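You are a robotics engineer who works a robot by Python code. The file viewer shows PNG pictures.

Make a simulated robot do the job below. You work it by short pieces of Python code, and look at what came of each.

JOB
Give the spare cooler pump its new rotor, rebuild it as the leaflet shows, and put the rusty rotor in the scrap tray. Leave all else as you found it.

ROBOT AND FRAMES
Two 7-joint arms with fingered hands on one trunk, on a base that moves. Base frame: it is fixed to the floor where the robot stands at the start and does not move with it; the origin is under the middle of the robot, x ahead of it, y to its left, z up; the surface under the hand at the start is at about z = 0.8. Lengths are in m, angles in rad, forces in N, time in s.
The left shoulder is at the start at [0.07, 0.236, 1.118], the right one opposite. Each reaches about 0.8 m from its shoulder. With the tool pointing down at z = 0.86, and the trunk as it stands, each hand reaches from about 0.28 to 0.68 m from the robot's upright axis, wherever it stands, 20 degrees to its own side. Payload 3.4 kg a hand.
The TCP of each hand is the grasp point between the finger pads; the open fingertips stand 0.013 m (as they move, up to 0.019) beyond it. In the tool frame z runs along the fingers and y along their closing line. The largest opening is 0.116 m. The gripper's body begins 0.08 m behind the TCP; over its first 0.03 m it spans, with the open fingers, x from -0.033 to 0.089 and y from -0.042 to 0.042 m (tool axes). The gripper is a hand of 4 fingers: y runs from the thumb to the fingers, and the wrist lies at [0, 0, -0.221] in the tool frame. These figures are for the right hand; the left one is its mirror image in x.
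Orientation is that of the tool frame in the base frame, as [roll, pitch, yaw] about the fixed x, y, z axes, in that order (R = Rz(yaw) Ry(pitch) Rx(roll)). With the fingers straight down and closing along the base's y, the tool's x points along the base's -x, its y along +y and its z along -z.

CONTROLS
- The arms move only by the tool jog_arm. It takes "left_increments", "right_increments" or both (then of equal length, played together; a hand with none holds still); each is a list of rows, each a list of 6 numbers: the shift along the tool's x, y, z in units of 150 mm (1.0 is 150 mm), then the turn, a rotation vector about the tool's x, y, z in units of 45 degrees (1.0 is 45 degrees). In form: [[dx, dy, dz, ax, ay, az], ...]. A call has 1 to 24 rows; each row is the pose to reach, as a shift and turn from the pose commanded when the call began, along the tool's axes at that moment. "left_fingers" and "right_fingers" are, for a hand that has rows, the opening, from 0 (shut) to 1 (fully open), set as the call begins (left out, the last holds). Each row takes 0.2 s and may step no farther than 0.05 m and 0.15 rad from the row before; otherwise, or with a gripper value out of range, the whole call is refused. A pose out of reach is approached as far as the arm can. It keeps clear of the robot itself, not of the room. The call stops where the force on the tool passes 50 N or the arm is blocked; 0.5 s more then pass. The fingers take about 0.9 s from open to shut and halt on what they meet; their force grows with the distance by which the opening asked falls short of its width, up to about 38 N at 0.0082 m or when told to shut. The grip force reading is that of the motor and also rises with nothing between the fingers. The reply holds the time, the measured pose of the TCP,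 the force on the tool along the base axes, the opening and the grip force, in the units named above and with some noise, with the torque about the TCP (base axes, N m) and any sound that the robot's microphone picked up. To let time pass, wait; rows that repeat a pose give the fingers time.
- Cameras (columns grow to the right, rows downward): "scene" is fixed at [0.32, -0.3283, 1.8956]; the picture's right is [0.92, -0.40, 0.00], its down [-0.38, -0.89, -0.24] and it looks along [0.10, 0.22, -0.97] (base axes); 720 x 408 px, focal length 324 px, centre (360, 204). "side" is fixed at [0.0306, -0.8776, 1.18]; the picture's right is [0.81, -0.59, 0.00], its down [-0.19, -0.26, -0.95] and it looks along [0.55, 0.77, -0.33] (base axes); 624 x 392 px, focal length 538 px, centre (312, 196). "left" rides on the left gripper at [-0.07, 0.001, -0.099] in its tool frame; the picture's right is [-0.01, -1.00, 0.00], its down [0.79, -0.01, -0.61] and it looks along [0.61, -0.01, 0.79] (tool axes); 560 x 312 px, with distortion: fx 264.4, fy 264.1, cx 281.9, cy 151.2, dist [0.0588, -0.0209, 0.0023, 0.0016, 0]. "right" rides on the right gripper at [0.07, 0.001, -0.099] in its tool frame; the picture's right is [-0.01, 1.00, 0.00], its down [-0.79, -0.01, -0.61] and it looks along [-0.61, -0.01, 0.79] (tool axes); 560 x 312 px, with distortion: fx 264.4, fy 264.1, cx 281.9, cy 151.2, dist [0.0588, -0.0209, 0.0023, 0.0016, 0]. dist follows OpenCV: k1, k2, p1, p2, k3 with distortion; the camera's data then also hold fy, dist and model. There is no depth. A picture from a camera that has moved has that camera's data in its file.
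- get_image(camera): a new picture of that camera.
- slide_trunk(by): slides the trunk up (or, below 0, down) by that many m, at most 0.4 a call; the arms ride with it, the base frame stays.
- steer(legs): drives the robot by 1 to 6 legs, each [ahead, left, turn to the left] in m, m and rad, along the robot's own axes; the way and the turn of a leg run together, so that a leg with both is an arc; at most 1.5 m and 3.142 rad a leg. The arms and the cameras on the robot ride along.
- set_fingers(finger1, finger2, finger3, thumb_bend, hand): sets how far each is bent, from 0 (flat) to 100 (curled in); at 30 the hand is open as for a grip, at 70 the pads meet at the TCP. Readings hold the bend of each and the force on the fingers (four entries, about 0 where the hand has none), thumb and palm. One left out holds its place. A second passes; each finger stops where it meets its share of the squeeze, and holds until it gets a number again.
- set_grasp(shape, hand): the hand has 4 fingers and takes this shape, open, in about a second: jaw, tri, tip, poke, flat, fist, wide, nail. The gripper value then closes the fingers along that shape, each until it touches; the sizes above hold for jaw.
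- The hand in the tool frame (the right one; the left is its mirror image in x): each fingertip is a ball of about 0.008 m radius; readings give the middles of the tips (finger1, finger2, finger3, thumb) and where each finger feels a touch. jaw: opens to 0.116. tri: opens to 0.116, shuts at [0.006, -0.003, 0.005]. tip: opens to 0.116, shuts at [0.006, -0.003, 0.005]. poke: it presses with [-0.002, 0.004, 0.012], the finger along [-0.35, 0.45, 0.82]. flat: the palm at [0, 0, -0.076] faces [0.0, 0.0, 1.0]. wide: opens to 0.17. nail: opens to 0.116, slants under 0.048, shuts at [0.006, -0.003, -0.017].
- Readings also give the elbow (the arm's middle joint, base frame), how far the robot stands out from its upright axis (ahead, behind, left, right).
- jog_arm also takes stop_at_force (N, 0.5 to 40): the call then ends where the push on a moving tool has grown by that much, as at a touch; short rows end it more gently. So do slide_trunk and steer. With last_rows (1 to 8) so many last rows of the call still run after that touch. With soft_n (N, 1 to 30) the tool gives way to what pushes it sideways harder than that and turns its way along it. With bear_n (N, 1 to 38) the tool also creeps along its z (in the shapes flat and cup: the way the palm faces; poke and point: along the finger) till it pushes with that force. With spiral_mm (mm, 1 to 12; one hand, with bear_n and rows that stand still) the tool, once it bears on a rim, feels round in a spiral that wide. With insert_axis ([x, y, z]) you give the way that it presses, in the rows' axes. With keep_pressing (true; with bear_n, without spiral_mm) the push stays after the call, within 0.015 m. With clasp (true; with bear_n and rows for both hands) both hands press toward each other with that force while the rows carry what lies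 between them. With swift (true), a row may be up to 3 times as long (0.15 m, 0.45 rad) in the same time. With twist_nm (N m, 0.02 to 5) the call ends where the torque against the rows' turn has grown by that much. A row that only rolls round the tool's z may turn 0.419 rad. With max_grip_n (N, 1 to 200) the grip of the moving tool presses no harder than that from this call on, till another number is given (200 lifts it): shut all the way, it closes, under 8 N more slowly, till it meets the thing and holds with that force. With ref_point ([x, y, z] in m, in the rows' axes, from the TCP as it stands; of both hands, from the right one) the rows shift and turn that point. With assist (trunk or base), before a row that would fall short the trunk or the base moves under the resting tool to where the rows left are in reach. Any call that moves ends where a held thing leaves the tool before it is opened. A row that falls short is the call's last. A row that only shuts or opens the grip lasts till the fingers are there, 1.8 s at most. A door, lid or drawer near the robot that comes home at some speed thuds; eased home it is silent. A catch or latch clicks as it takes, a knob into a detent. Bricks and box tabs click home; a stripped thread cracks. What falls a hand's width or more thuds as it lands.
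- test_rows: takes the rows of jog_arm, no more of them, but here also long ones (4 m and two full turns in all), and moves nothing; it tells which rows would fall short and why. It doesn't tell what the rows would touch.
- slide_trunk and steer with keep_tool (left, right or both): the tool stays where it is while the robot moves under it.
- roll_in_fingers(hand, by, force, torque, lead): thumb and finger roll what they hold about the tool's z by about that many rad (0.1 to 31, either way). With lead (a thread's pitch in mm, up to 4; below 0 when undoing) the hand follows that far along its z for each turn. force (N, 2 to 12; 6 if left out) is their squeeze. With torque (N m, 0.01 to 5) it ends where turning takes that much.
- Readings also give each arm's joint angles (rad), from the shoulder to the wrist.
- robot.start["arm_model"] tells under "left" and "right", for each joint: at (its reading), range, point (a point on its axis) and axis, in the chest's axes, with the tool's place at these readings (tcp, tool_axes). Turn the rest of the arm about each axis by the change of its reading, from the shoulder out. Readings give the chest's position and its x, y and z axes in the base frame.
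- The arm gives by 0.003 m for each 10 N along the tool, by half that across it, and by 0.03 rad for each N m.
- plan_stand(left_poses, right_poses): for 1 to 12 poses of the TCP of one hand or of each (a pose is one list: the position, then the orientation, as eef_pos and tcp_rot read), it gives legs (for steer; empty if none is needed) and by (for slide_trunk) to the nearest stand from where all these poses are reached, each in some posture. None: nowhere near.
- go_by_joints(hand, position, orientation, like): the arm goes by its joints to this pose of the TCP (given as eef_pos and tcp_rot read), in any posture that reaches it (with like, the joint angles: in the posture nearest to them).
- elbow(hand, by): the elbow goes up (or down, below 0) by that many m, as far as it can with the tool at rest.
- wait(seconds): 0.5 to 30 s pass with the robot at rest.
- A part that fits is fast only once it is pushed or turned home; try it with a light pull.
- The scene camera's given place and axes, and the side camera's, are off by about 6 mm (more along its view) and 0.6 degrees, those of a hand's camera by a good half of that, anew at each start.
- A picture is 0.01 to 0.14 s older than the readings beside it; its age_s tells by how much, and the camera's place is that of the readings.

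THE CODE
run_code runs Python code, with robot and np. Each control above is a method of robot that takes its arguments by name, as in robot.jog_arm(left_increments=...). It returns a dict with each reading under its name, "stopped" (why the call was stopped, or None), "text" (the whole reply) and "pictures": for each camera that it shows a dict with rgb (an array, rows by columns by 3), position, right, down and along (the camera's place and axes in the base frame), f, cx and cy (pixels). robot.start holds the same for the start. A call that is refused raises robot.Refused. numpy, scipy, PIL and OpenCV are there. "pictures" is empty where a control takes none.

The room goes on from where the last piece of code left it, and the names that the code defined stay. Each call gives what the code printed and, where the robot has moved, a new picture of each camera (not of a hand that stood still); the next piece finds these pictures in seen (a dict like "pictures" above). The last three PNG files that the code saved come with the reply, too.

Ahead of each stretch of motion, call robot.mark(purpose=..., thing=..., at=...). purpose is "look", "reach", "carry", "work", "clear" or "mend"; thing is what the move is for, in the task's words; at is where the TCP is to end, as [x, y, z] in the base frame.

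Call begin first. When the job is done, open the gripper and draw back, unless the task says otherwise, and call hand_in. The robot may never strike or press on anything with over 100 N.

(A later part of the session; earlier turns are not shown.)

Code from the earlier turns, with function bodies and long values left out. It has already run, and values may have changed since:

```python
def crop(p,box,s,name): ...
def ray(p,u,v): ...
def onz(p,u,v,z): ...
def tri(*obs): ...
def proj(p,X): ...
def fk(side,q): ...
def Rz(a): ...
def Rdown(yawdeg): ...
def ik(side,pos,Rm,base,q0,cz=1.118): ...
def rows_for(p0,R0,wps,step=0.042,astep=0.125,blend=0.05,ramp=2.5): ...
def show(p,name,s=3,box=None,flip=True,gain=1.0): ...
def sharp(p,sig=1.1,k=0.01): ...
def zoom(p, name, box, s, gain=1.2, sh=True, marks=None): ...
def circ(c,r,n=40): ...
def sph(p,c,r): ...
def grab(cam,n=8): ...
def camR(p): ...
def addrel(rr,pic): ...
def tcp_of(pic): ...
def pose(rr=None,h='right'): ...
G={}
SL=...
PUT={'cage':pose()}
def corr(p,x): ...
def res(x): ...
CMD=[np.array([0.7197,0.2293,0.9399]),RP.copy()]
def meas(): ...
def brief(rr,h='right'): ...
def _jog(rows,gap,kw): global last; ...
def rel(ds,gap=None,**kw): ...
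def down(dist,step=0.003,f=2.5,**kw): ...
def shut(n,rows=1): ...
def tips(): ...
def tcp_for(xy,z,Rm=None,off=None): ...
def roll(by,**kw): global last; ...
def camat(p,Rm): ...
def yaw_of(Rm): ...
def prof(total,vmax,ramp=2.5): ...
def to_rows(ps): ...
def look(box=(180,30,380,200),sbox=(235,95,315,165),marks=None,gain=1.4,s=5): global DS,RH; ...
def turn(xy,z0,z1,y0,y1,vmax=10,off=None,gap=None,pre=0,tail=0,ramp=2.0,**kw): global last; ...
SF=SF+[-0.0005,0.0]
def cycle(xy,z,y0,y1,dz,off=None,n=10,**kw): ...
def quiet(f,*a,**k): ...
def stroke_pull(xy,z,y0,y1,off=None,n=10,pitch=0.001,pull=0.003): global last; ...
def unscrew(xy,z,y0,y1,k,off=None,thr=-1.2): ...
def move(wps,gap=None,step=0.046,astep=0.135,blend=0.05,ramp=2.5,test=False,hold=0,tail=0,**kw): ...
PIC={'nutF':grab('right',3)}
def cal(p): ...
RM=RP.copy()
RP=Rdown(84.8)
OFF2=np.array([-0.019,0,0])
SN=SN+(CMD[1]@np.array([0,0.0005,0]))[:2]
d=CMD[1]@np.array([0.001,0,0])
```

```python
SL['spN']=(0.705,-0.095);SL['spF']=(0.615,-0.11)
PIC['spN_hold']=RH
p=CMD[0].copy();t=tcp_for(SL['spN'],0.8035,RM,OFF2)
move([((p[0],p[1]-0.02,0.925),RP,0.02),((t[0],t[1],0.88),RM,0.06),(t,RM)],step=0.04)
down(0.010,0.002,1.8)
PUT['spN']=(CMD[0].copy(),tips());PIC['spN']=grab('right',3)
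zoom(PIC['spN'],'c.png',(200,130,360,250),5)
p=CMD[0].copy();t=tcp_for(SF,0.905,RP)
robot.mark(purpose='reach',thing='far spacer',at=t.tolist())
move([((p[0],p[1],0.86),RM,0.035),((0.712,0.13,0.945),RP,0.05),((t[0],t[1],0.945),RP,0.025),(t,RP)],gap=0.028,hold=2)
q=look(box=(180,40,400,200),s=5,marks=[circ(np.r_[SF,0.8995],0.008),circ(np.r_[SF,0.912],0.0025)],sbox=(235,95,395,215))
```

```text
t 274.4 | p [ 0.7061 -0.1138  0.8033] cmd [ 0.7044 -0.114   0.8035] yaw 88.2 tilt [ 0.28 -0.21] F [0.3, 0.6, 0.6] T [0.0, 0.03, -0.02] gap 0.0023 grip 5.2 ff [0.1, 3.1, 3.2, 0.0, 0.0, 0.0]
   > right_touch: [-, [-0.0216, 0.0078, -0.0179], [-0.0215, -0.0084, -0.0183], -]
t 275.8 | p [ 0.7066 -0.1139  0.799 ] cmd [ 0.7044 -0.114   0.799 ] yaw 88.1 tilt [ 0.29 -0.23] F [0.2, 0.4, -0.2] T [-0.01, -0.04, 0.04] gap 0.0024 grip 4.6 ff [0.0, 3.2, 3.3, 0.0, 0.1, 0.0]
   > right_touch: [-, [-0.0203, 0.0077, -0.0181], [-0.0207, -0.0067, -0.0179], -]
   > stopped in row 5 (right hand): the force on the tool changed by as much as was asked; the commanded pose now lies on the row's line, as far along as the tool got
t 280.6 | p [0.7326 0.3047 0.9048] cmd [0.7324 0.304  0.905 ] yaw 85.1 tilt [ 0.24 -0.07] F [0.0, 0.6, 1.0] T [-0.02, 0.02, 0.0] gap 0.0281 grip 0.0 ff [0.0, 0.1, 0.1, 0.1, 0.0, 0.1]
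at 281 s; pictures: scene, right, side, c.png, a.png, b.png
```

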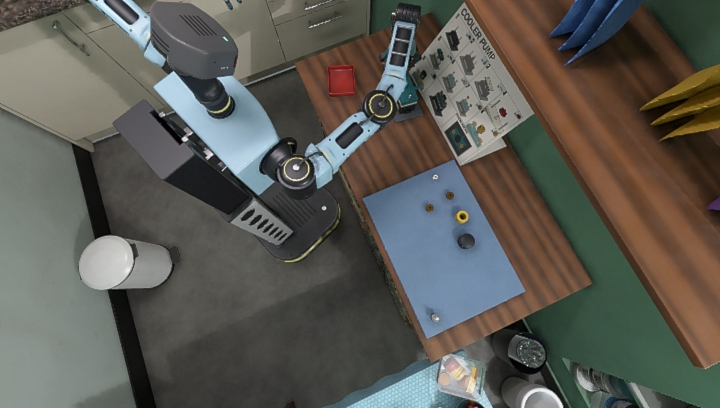

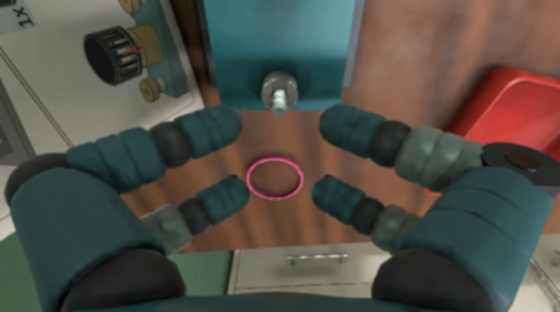

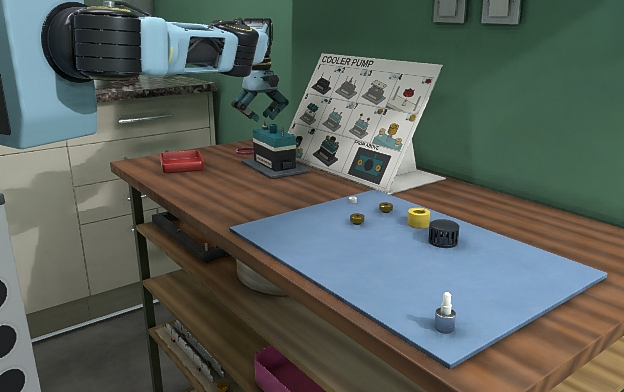

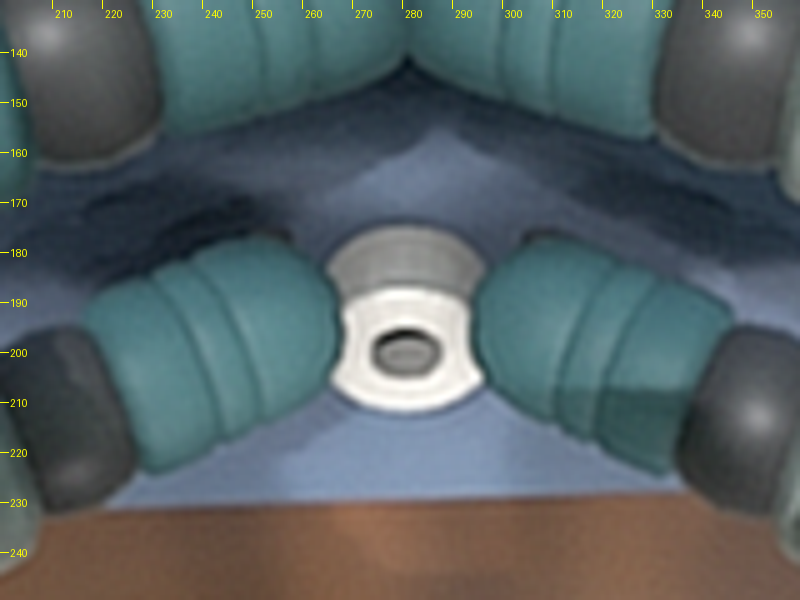

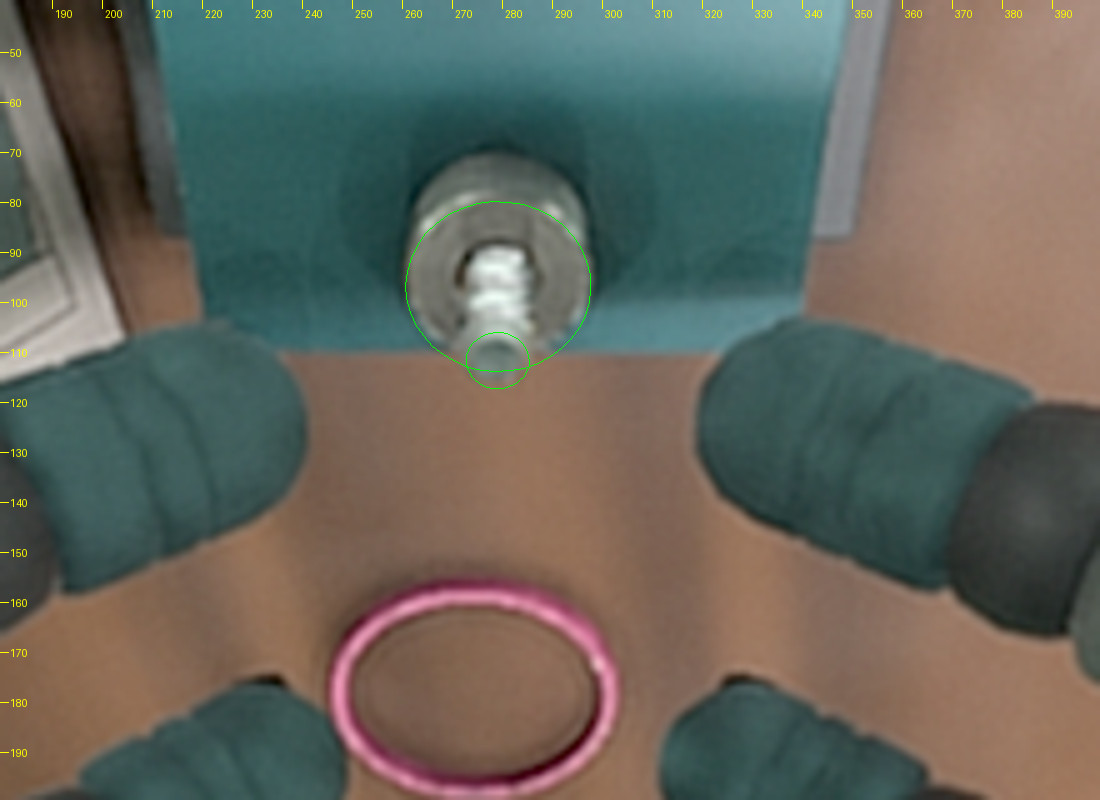

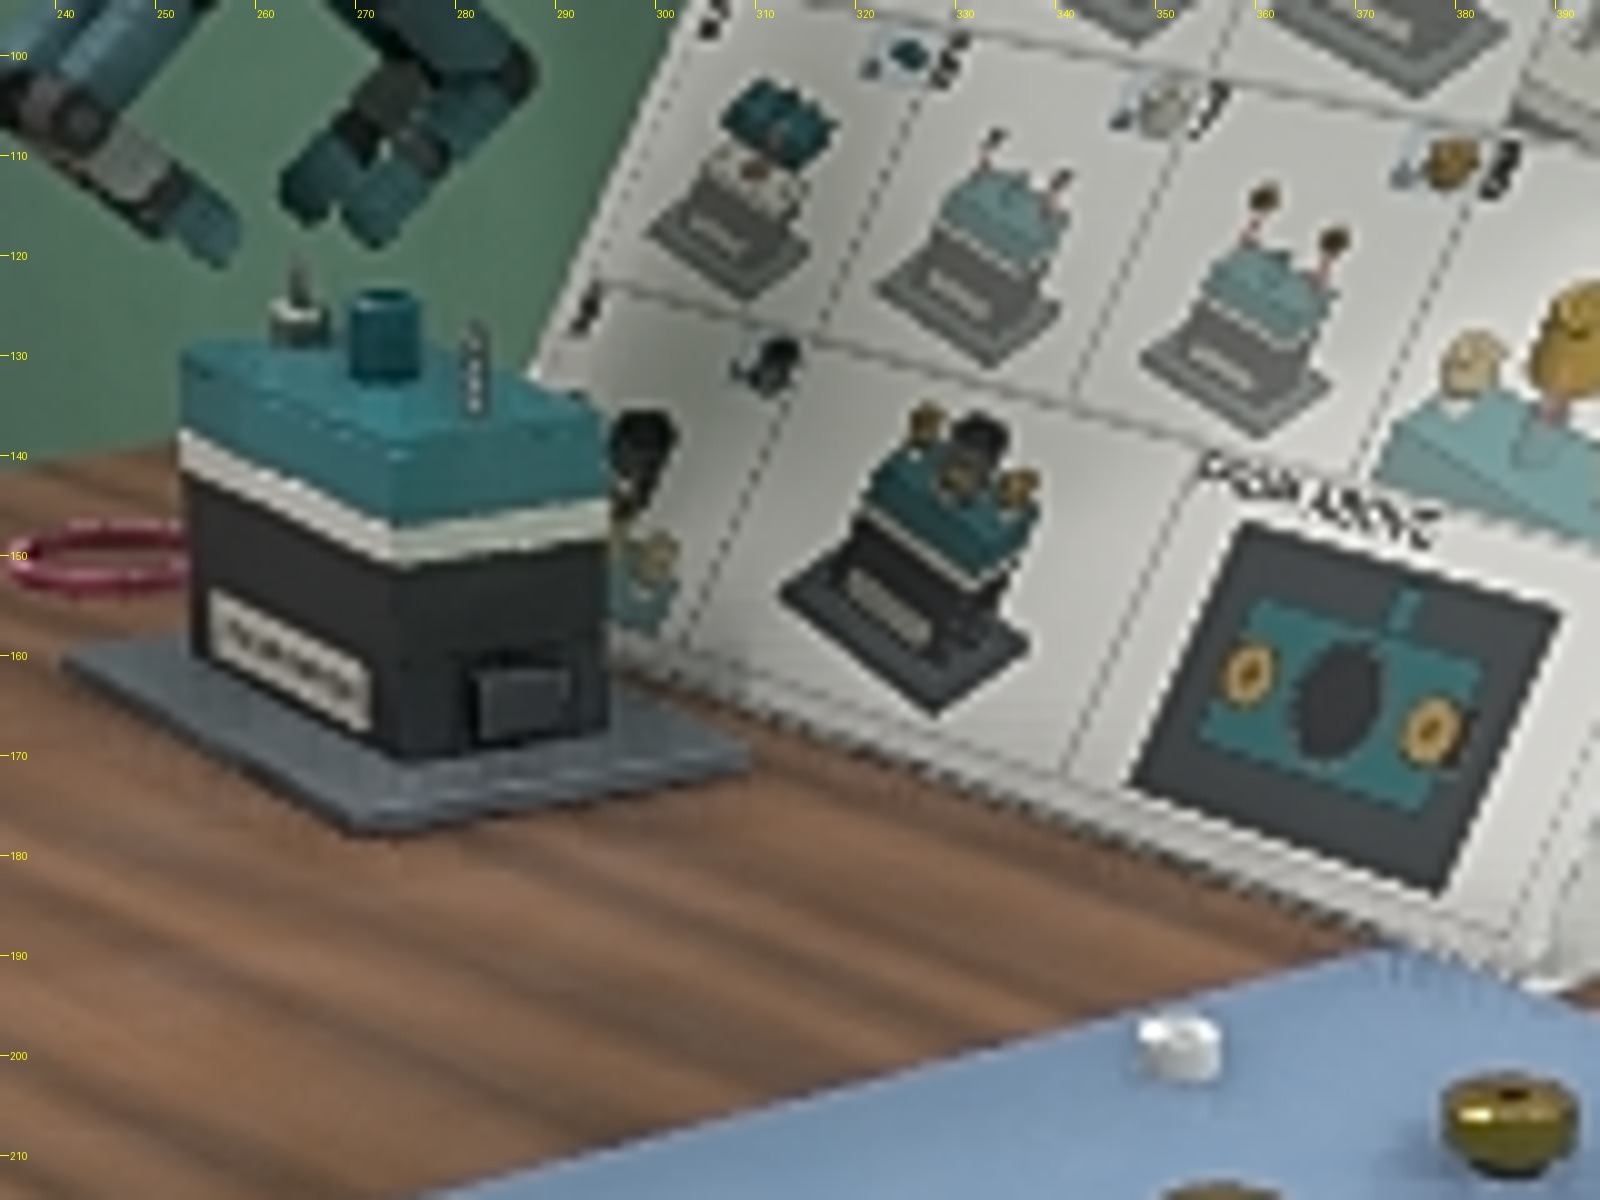

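```python
move([(tcp_for(SF,0.887,RP),RP)],step=0.01,ramp=1.5)
down(0.010,0.002,2.2)
robot.mark(purpose='carry',thing='far spacer',at=tcp_for(SL['spF'],0.799,RM).tolist())
rel([(0,0,0)]*8,gap=0,max_grip_n=5,bear_n=2);print(tips())
G['spF']=(CMD[0].copy(),tips(),grab('right',3))
rel([(0,0,z) for z in (0.003,0.008,0.015,0.023,0.030)]);print(tips())
q=look(box=(200,50,360,170),s=7,sbox=(235,85,325,165))
```

```text
t 281.8 | p [0.733  0.3041 0.886 ] cmd [0.7324 0.304  0.887 ] yaw 85.1 tilt [ 0.19 -0.11] F [0.1, -0.3, -0.5] T [-0.01, 0.02, -0.05] gap 0.0281 grip 0.0 ff [0.1, 0.0, 0.0, 0.0, 0.0, 0.0]
t 283.1 | p [0.7324 0.3042 0.883 ] cmd [0.7324 0.304  0.883 ] yaw 85.0 tilt [ 0.15 -0.11] F [0.5, 1.0, 0.2] T [0.0, 0.01, 0.0] gap 0.0282 grip 0.1 ff [0.0, 0.1, 0.1, 0.0, 0.0, 0.0]
   > stopped in row 4 (right hand): the force on the tool changed by as much as was asked; the commanded pose now lies on the row's line, as far along as the tool got
t 286.1 | p [0.7328 0.3047 0.8817] cmd [0.7324 0.304  0.8817] yaw 85.1 tilt [ 0.2  -0.19] F [-0.2, 0.2, 1.8] T [-0.01, -0.02, -0.02] gap 0.0071 grip 4.7 ff [4.8, 0.0, 0.0, 0.0, 5.4, 0.1]
   > right_mean force: [0.32, 0.46, 1.85]
   > right_touch: [[0.0167, 0.0087, -0.0167], -, -, [0.0186, -0.0075, -0.0159]]
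[[ 0.0188  0.0142 -0.0177]
 [-0.019   0.0066 -0.0182]
 [-0.0191 -0.0067 -0.0178]
 [ 0.0178 -0.013  -0.0181]]
t 287.7 | p [0.7324 0.3051 0.9123] cmd [0.7324 0.304  0.9117] yaw 85.1 tilt [ 0.18 -0.07] F [-0.8, -0.3, 0.0] T [-0.01, 0.02, -0.01] gap 0.007 grip 5.4 ff [4.0, 0.0, 0.1, 0.1, 3.9, 0.1]
   > right_touch: [[0.0174, 0.0081, -0.0176], -, -, [0.0199, -0.0072, -0.0168]]
[[ 0.0188  0.0142 -0.0177]
 [-0.019   0.0066 -0.0182]
 [-0.0191 -0.0067 -0.0178]
 [ 0.0179 -0.013  -0.0166]]
at 288 s; pictures: scene, right, side, a.png, b.png
```

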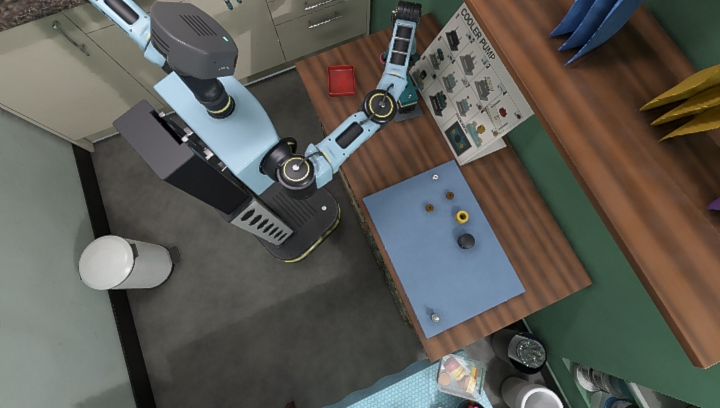

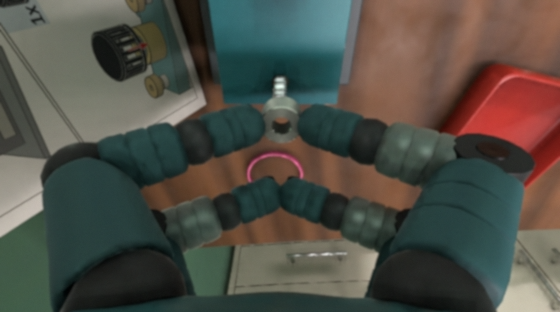

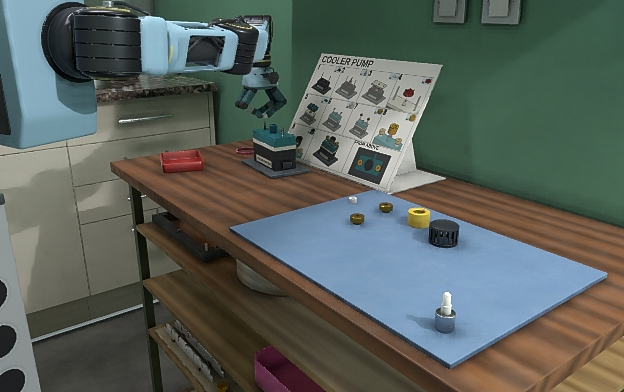

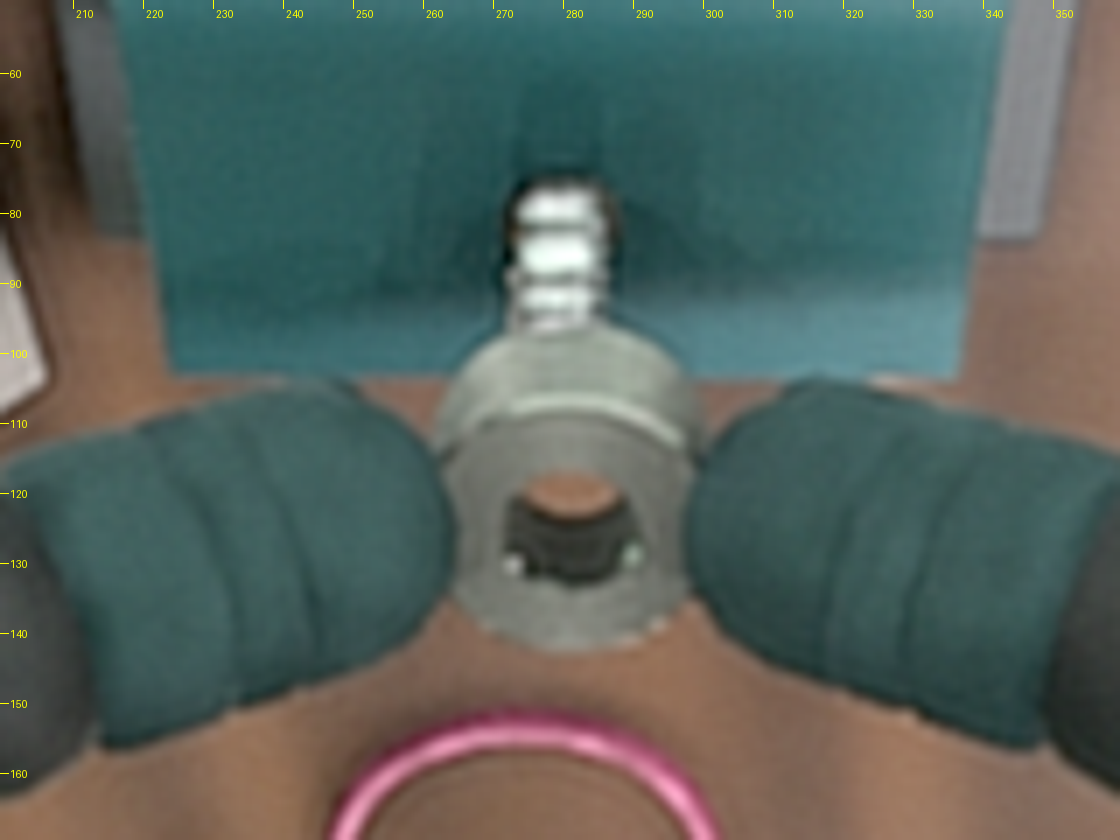

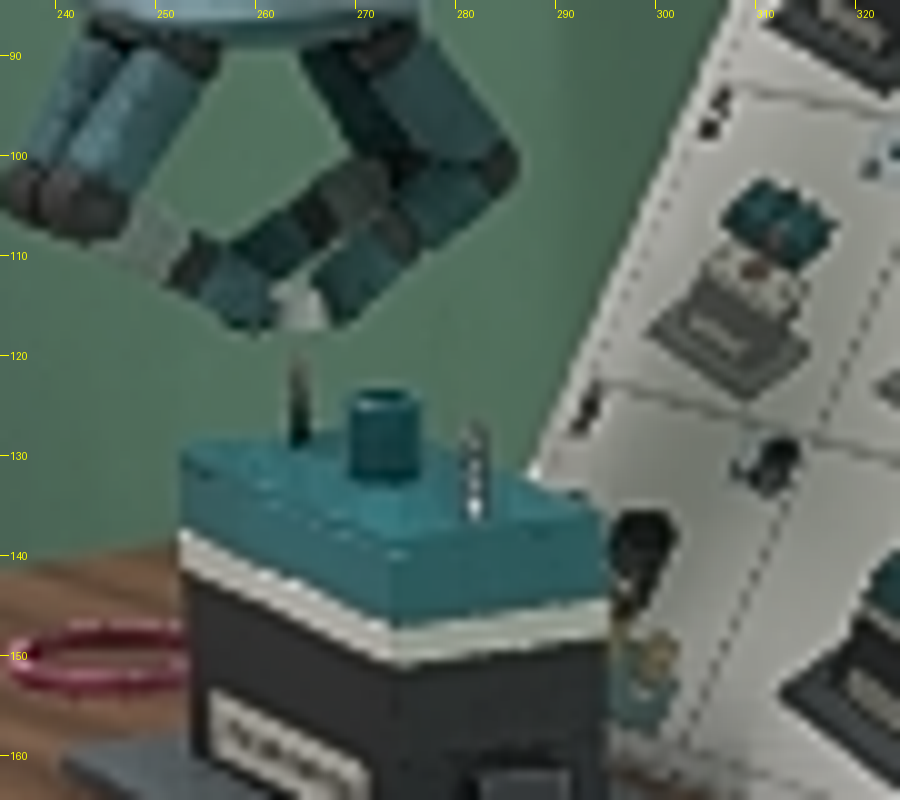

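```python
PIC['spF_hold']=RH
p=CMD[0].copy();t=tcp_for(SL['spF'],0.8035,RM)
move([((p[0],p[1],0.935),RP,0.012),((0.66,0.12,0.925),RM,0.05),((t[0],t[1],0.88),RM,0.06),(t,RM)],step=0.044)
down(0.010,0.002,1.8)
PUT['spF']=(CMD[0].copy(),tips());PIC['spF']=grab('right',3)
zoom(PIC['spF'],'c.png',(200,50,360,170),5)
C=(SN+SF)/2;AX=(SF-SN)/np.linalg.norm(SF-SN);print(SN,SF,C,np.linalg.norm(SF-SN),np.degrees(np.arctan2(AX[1],AX[0])))
RP=Rdown(np.degrees(np.arctan2(AX[1],AX[0])))
p=CMD[0].copy();t=np.r_[C-0.014*AX,0.945]
robot.mark(purpose='reach',thing='pump cover',at=t.tolist())
move([((p[0],p[1],0.87),RM,0.04),((t[0]-0.02,t[1]-0.08,0.955),RP,0.04),(t,RP)],gap=0.028,hold=2)
last=robot.set_grasp(shape='jaw',hand='right')
NX=np.array([AX[1],-AX[0]])
def pw(a,b,z): return np.r_[C+a*AX+b*NX,z]
def rect(a,b,z): return [pw(sa*a,sb*b,z) for sa,sb in[(1,1),(1,-1),(-1,-1),(-1,1),(1,1)]]
q=look(box=(180,20,400,230),s=5,marks=[rect(0.06,0.029,0.8903),circ(np.r_[SF,0.912],0.0025),circ(np.r_[SN,0.912],0.0025),circ(np.r_[C,0.91],0.009)],sbox=(235,95,395,215))
```

```text
t 291.5 | p [ 0.6175 -0.0909  0.8042] cmd [ 0.6156 -0.091   0.8035] yaw 88.4 tilt [ 0.23 -0.03] F [0.2, -0.1, 0.0] T [0.0, -0.01, -0.02] gap 0.0069 grip 4.5 ff [3.7, 0.0, 0.0, 0.0, 3.7, 0.1]
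   > right_touch: [[0.0176, 0.0077, -0.0161], -, -, [0.0187, -0.0073, -0.0181]]
t 292.8 | p [ 0.6168 -0.0906  0.8007] cmd [ 0.6156 -0.091   0.8007] yaw 88.3 tilt [ 0.21 -0.1 ] F [1.0, -0.3, 0.8] T [-0.04, -0.02, 0.0] gap 0.0069 grip 4.9 ff [4.5, 0.0, 0.0, 0.0, 4.4, 0.0]
   > right_touch: [[0.0177, 0.0079, -0.0171], -, -, [0.0187, -0.0073, -0.0177]]
   > stopped in row 4 (right hand): the force on the tool changed by as much as was asked; the commanded pose now lies on the row's line, as far along as the tool got
[0.7208 0.1897] [0.7307 0.285 ] [0.7257 0.2374] 0.09580246366378602 84.06275446054696
t 297.4 | p [0.7256 0.2259 0.9421] cmd [0.7243 0.2235 0.945 ] yaw 84.5 tilt [ 0.32 -0.25] F [-0.6, -0.5, 0.9] T [0.01, -0.02, -0.02] gap 0.0284 grip 0.1 ff [0.1, 0.0, 0.0, 0.0, 0.0, 0.1]
at 298 s; pictures: scene, right, side, c.png, a.png, b.png
```

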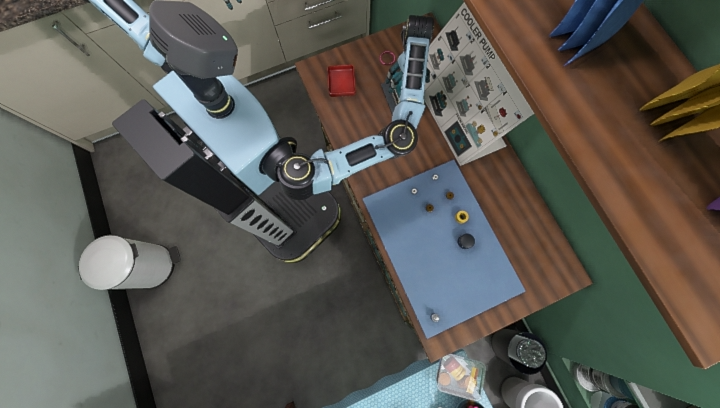

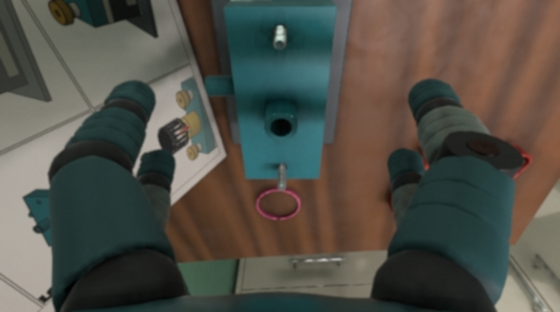

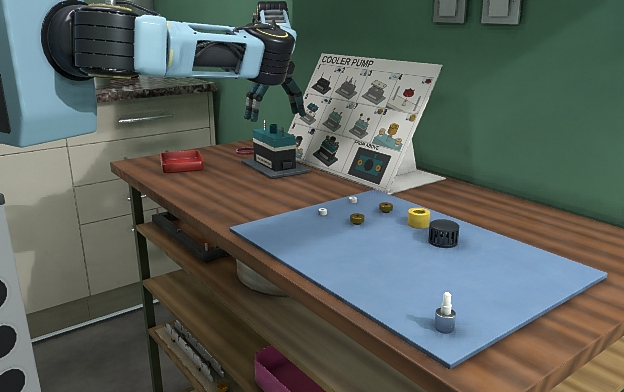

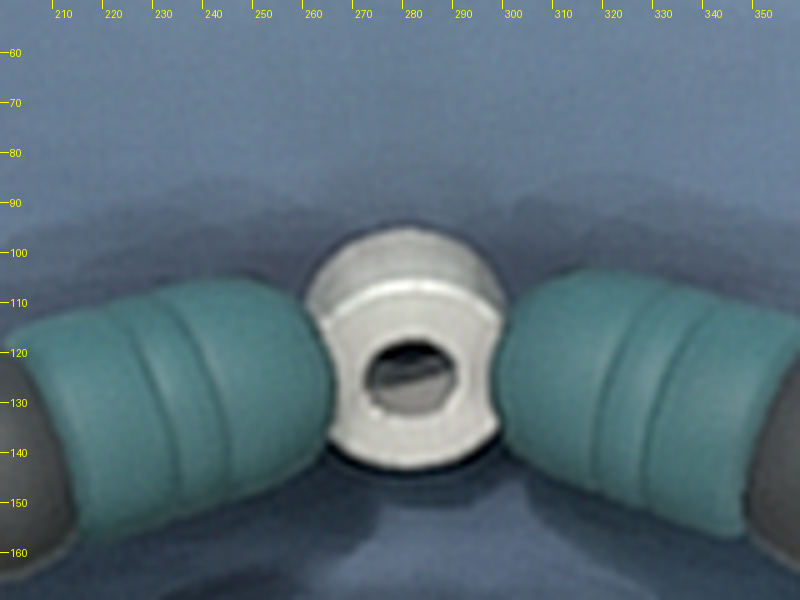

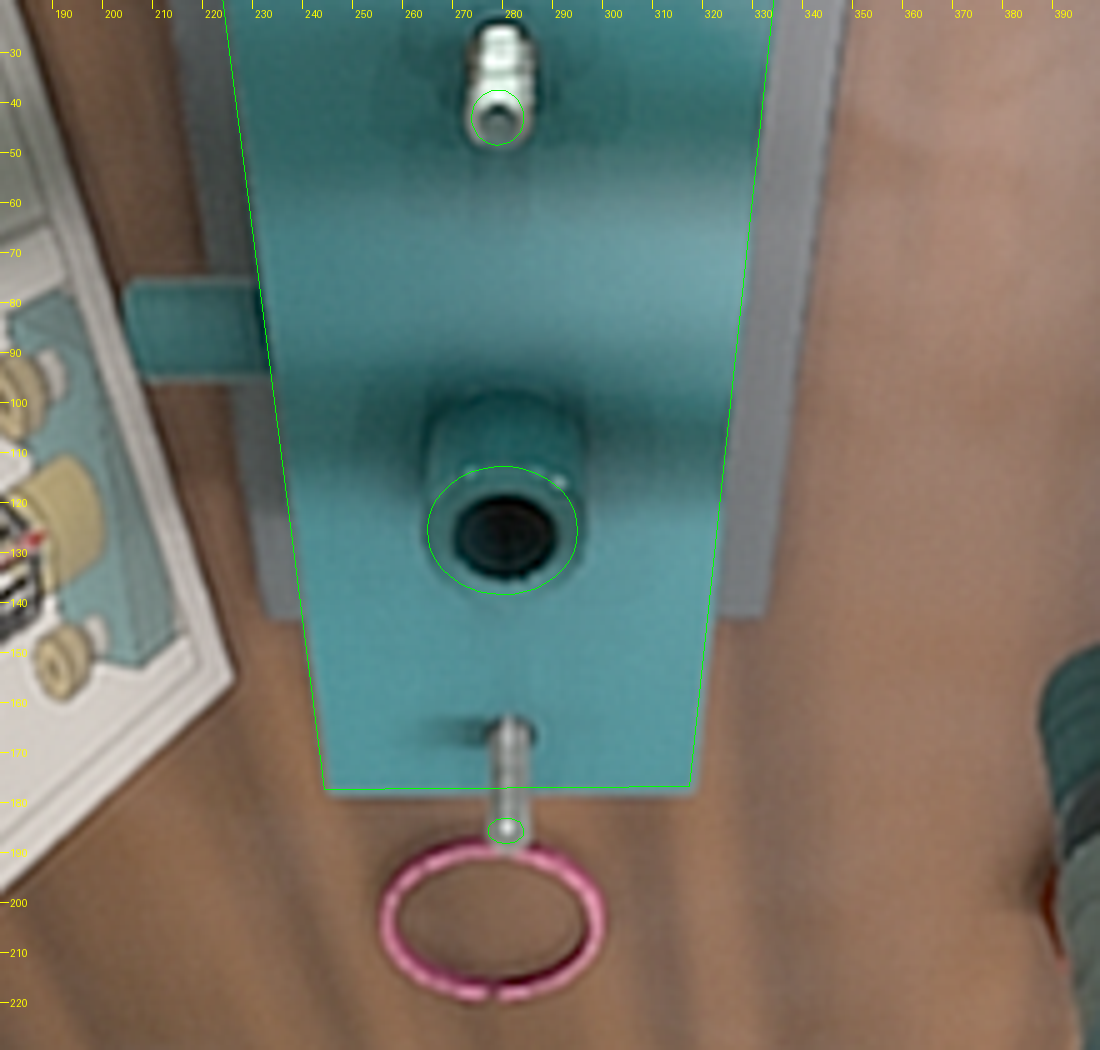

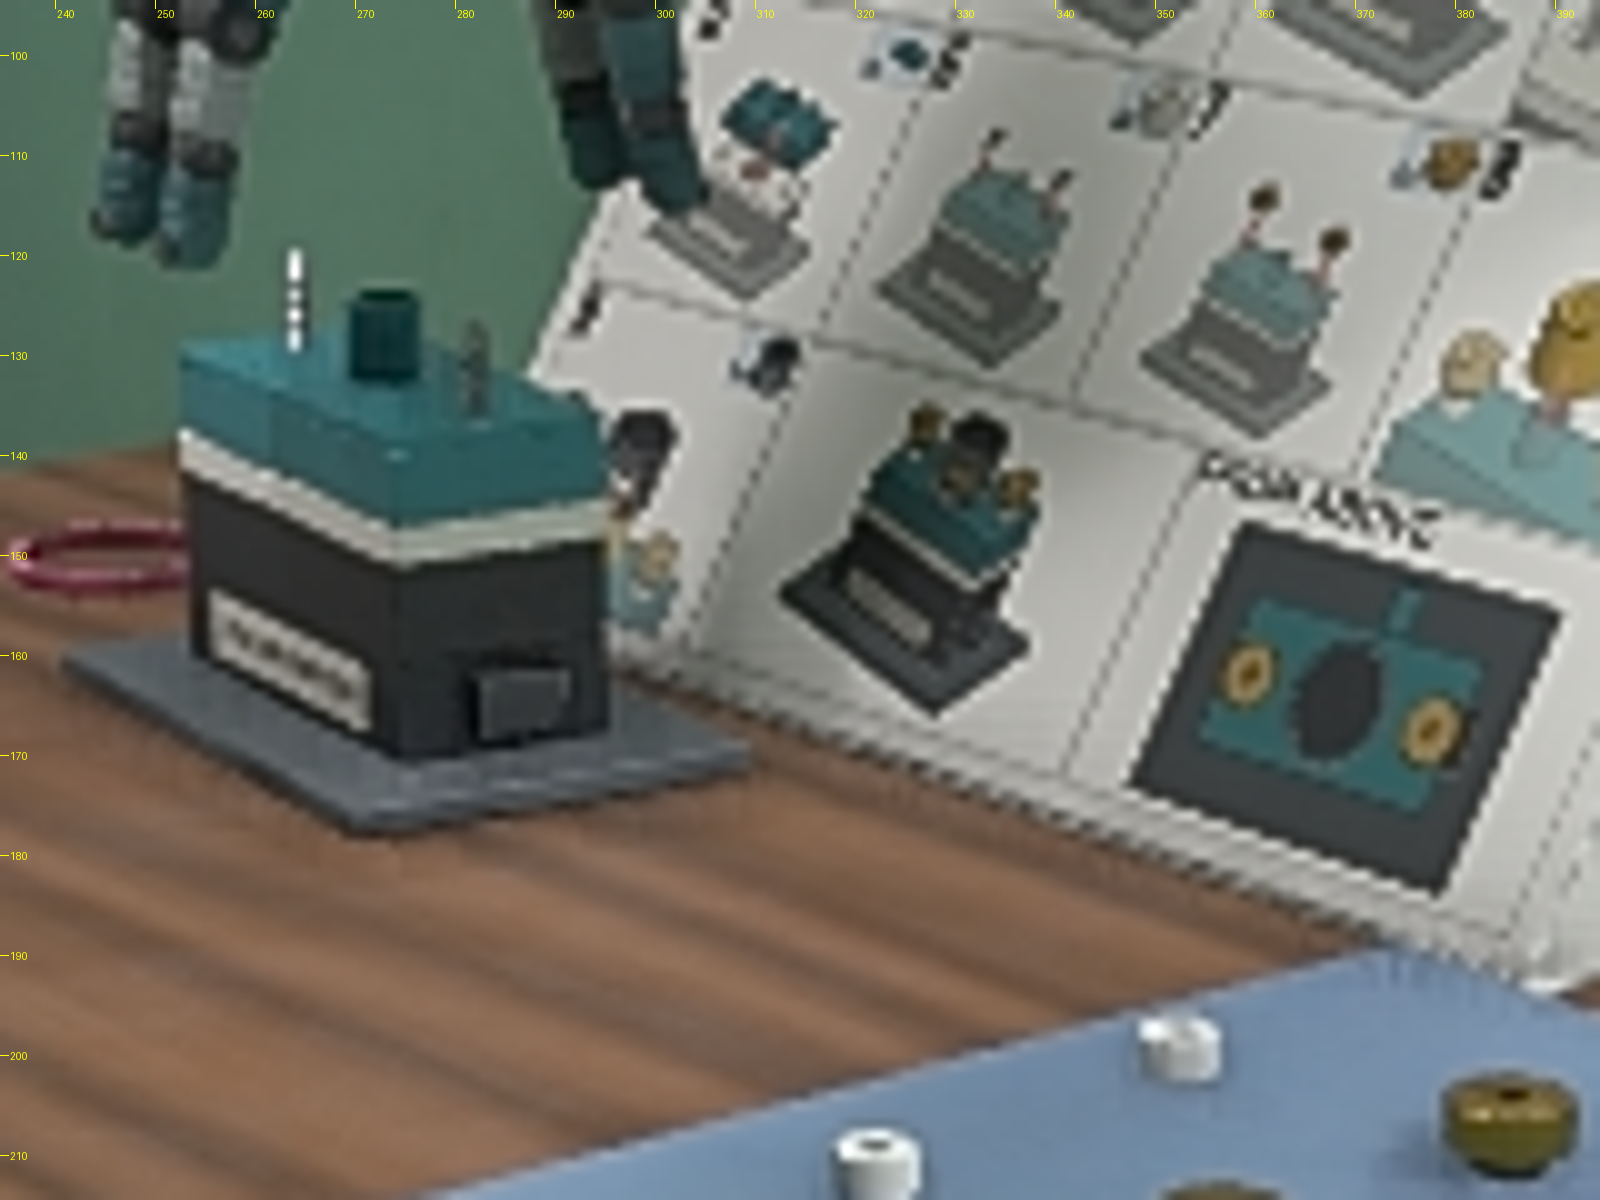

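```python
for uv in [(206,75.5),(206,96),(230,75.5),(230,96)]:
    w=onz(q,*uv,0.879);print((w[:2]-C)@AX,(w[:2]-C)@NX)
CMD[0][2]-=0.001
a0=float(np.mean([(onz(q,*uv,0.879)[:2]-C)@AX for uv in [(215,75.5),(215,96)]]));print(a0)
t=np.r_[C+a0*AX-0.0004*NX,0.886]
robot.mark(purpose='reach',thing='pump cover',at=t.tolist())
move([((t[0],t[1],0.92),RP,0.01),(t,RP)],gap=0.078,step=0.02,ramp=2)
shut(12);print(tips())
G['cover']=(CMD[0].copy(),tips(),grab('right',3),CMD[1].copy())
robot.mark(purpose='carry',thing='pump cover',at=[0.54,-0.32,0.825])
rel([(0,0,z) for z in (0.003,0.006,0.010,0.014)],stop_at_force=9)
q=look(box=(140,0,420,260),s=4,sbox=(235,85,325,175))
```

```text
-0.019257193659386624 0.04750376822955344
-0.004968288055794034 0.05014113067681111
-0.01919046030084913 0.03210125161202113
-0.0048765705476119395 0.033935703634760235
-0.01208640571770296
t 299.7 | p [0.7258 0.2265 0.8851] cmd [0.7241 0.2254 0.886 ] yaw 84.5 tilt [ 0.43 -0.16] F [0.0, 0.4, 0.0] T [-0.01, 0.02, -0.03] gap 0.0755 grip 0.1 ff [0.0, 0.1, 0.0, 0.0, 0.1, 0.1]
t 301.1 | p [0.7259 0.2263 0.885 ] cmd [0.7241 0.2254 0.886 ] yaw 84.5 tilt [ 0.44 -0.16] F [0.7, 0.9, 0.2] T [0.08, -0.03, -0.01] gap 0.0533 grip 11.5 ff [5.8, 5.8, 5.6, 0.1, 6.5, 0.0]
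   > right_mean force: [0.22, -0.1, 0.15]
   > right_touch: [[0.019, 0.0282, 0.0054], [-0.0192, 0.0292, 0.0053], [-0.0187, -0.029, 0.0048], [0.0192, -0.0299, 0.0042]]
[[ 0.0194  0.0344  0.0051]
 [-0.0189  0.0348  0.0043]
 [-0.0185 -0.0339  0.0054]
 [ 0.0193 -0.0339  0.0038]]
t 302.3 | p [0.7248 0.2264 0.8975] cmd [0.7241 0.2254 0.9   ] yaw 84.5 tilt [ 0.32 -0.22] F [1.9, -0.7, -1.0] T [-0.03, 0.03, 0.04] gap 0.0524 grip 12.0 ff [9.8, 10.4, 10.8, 0.1, 11.4, 0.0]
   > right_touch: [[0.0191, 0.0291, 0.0047], [-0.0191, 0.0307, 0.0041], [-0.0187, -0.0279, 0.0041], [0.0183, -0.0293, 0.0036]]
at 302 s; pictures: scene, right, side, a.png, b.png
```

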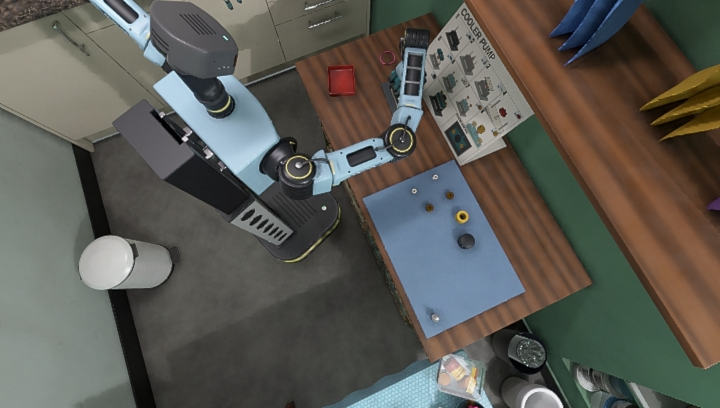

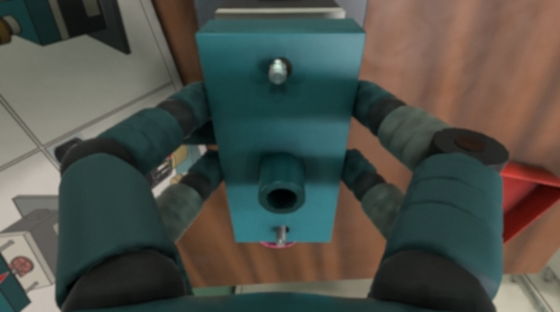

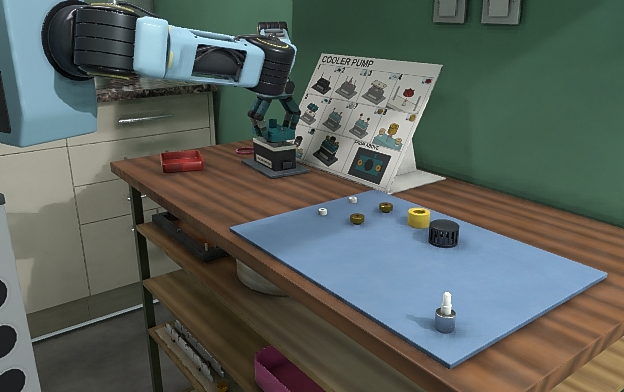

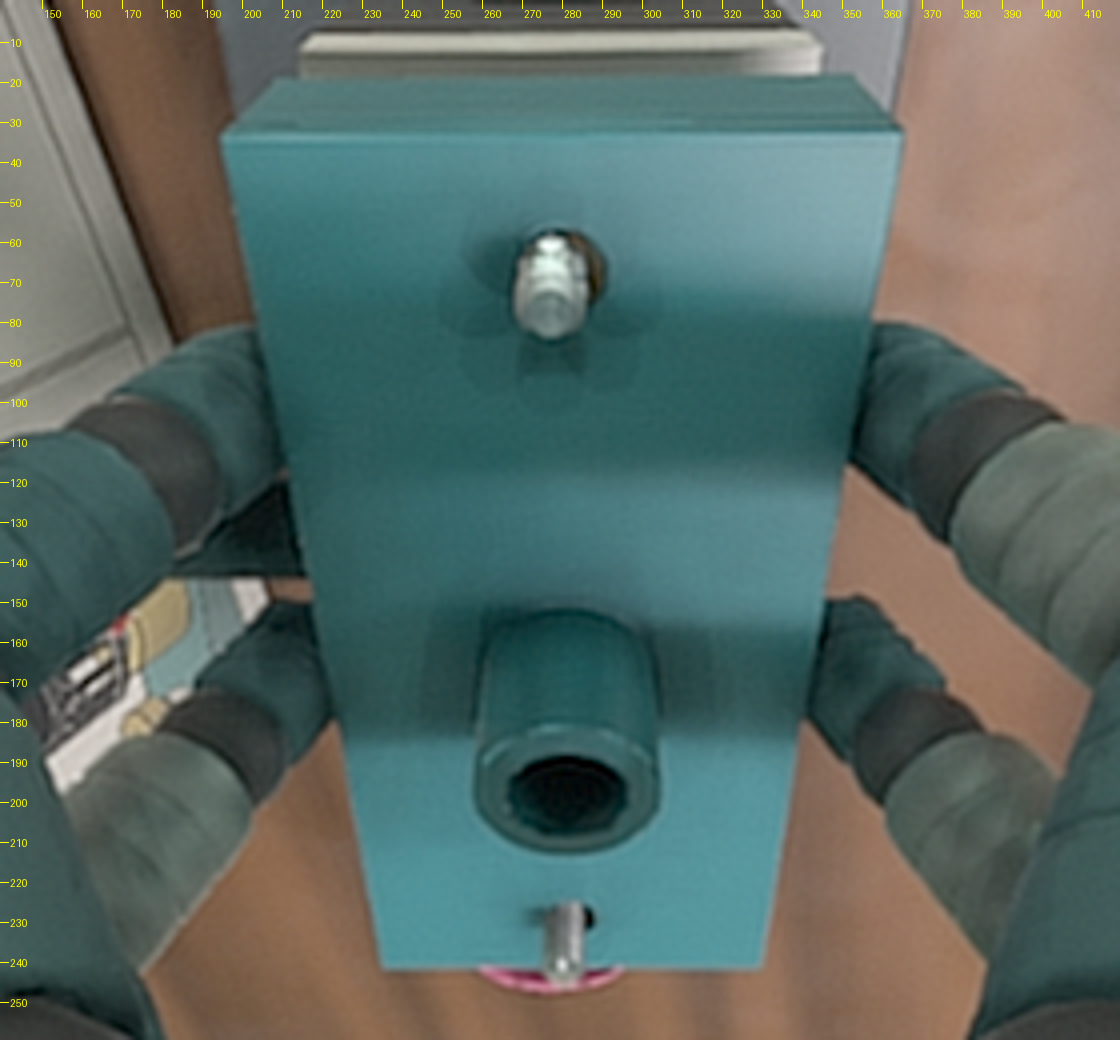

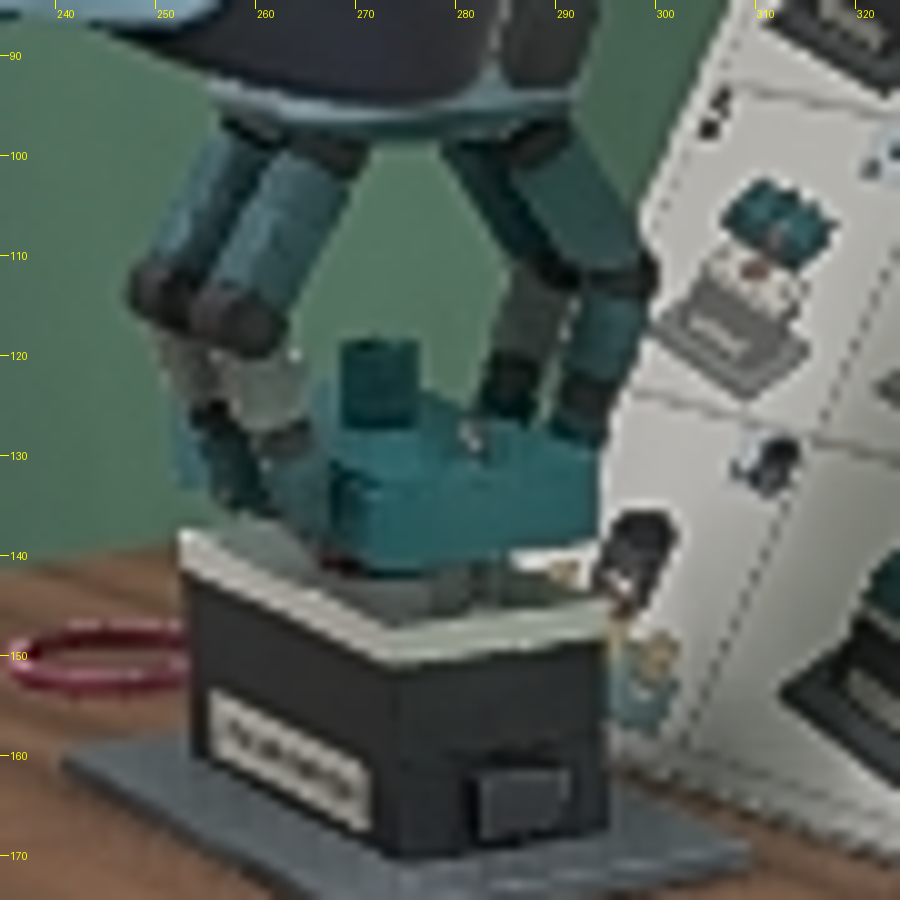

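```python
PIC['cover_hold']=RH
d=0.0010*NX
rel([(d[0],d[1],z) for z in (0.003,0.009,0.015,0.021,0.027,0.033,0.038)],stop_at_force=6)
G['cover_top']=(CMD[0].copy(),CMD[1].copy());PIC['cover_top']=grab('right',4)
if not last['stopped']:
    p=CMD[0].copy();x,y=0.535,-0.33
    move([((p[0],p[1],0.96),RP,0.012),((x,y,0.92),RP,0.07),((x,y,0.87),RP,0.02),((x,y,0.832),RP)])
    down(0.014,0.002,2.5)
    PUT['cover']=(CMD[0].copy(),tips(),CMD[1].copy());PIC['cover']=grab('right',3)
q=look(box=(140,0,420,260),s=4,sbox=(235,105,325,185))
```

```text
t 304.4 | p [0.725  0.2272 0.9379] cmd [0.7251 0.2253 0.938 ] yaw 84.4 tilt [ 0.34 -0.14] F [0.8, -0.5, -1.1] T [0.02, 0.01, -0.04] gap 0.0524 grip 12.0 ff [10.5, 10.8, 10.4, 0.1, 10.8, 0.0]
   > right_touch: [[0.0187, 0.0295, 0.0047], [-0.0191, 0.0307, 0.0039], [-0.0191, -0.028, 0.0038], [0.0192, -0.0285, 0.0044]]
t 309.0 | p [ 0.5376 -0.3304  0.8313] cmd [ 0.535 -0.33   0.832] yaw 84.4 tilt [ 0.26 -0.12] F [0.3, 0.8, -2.0] T [-0.02, -0.02, 0.0] gap 0.0523 grip 12.0 ff [10.1, 10.3, 10.1, 0.1, 10.4, 0.0]
   > right_touch: [[0.0194, 0.0286, 0.0051], [-0.0192, 0.0297, 0.0038], [-0.0186, -0.0281, 0.0044], [0.0186, -0.0294, 0.0037]]
!! resync xy [ 0.535 -0.33   0.824] [ 0.538  -0.3294  0.824 ]
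t 310.8 | p [ 0.538  -0.3294  0.824 ] cmd [ 0.538  -0.3294  0.824 ] yaw 84.5 tilt [ 0.29 -0.1 ] F [-0.2, -0.1, -1.2] T [0.02, 0.0, 0.0] gap 0.0523 grip 12.3 ff [10.2, 10.3, 10.5, 0.1, 10.5, 0.0]
   > right_touch: [[0.0184, 0.0292, 0.0048], [-0.0195, 0.0295, 0.0037], [-0.0188, -0.0281, 0.0035], [0.019, -0.0286, 0.0041]]
   > stopped in row 6 (right hand): the force on the tool changed by as much as was asked; the commanded pose now lies on the row's line, as far along as the tool got
at 311 s; pictures: scene, right, side, a.png, b.png
```

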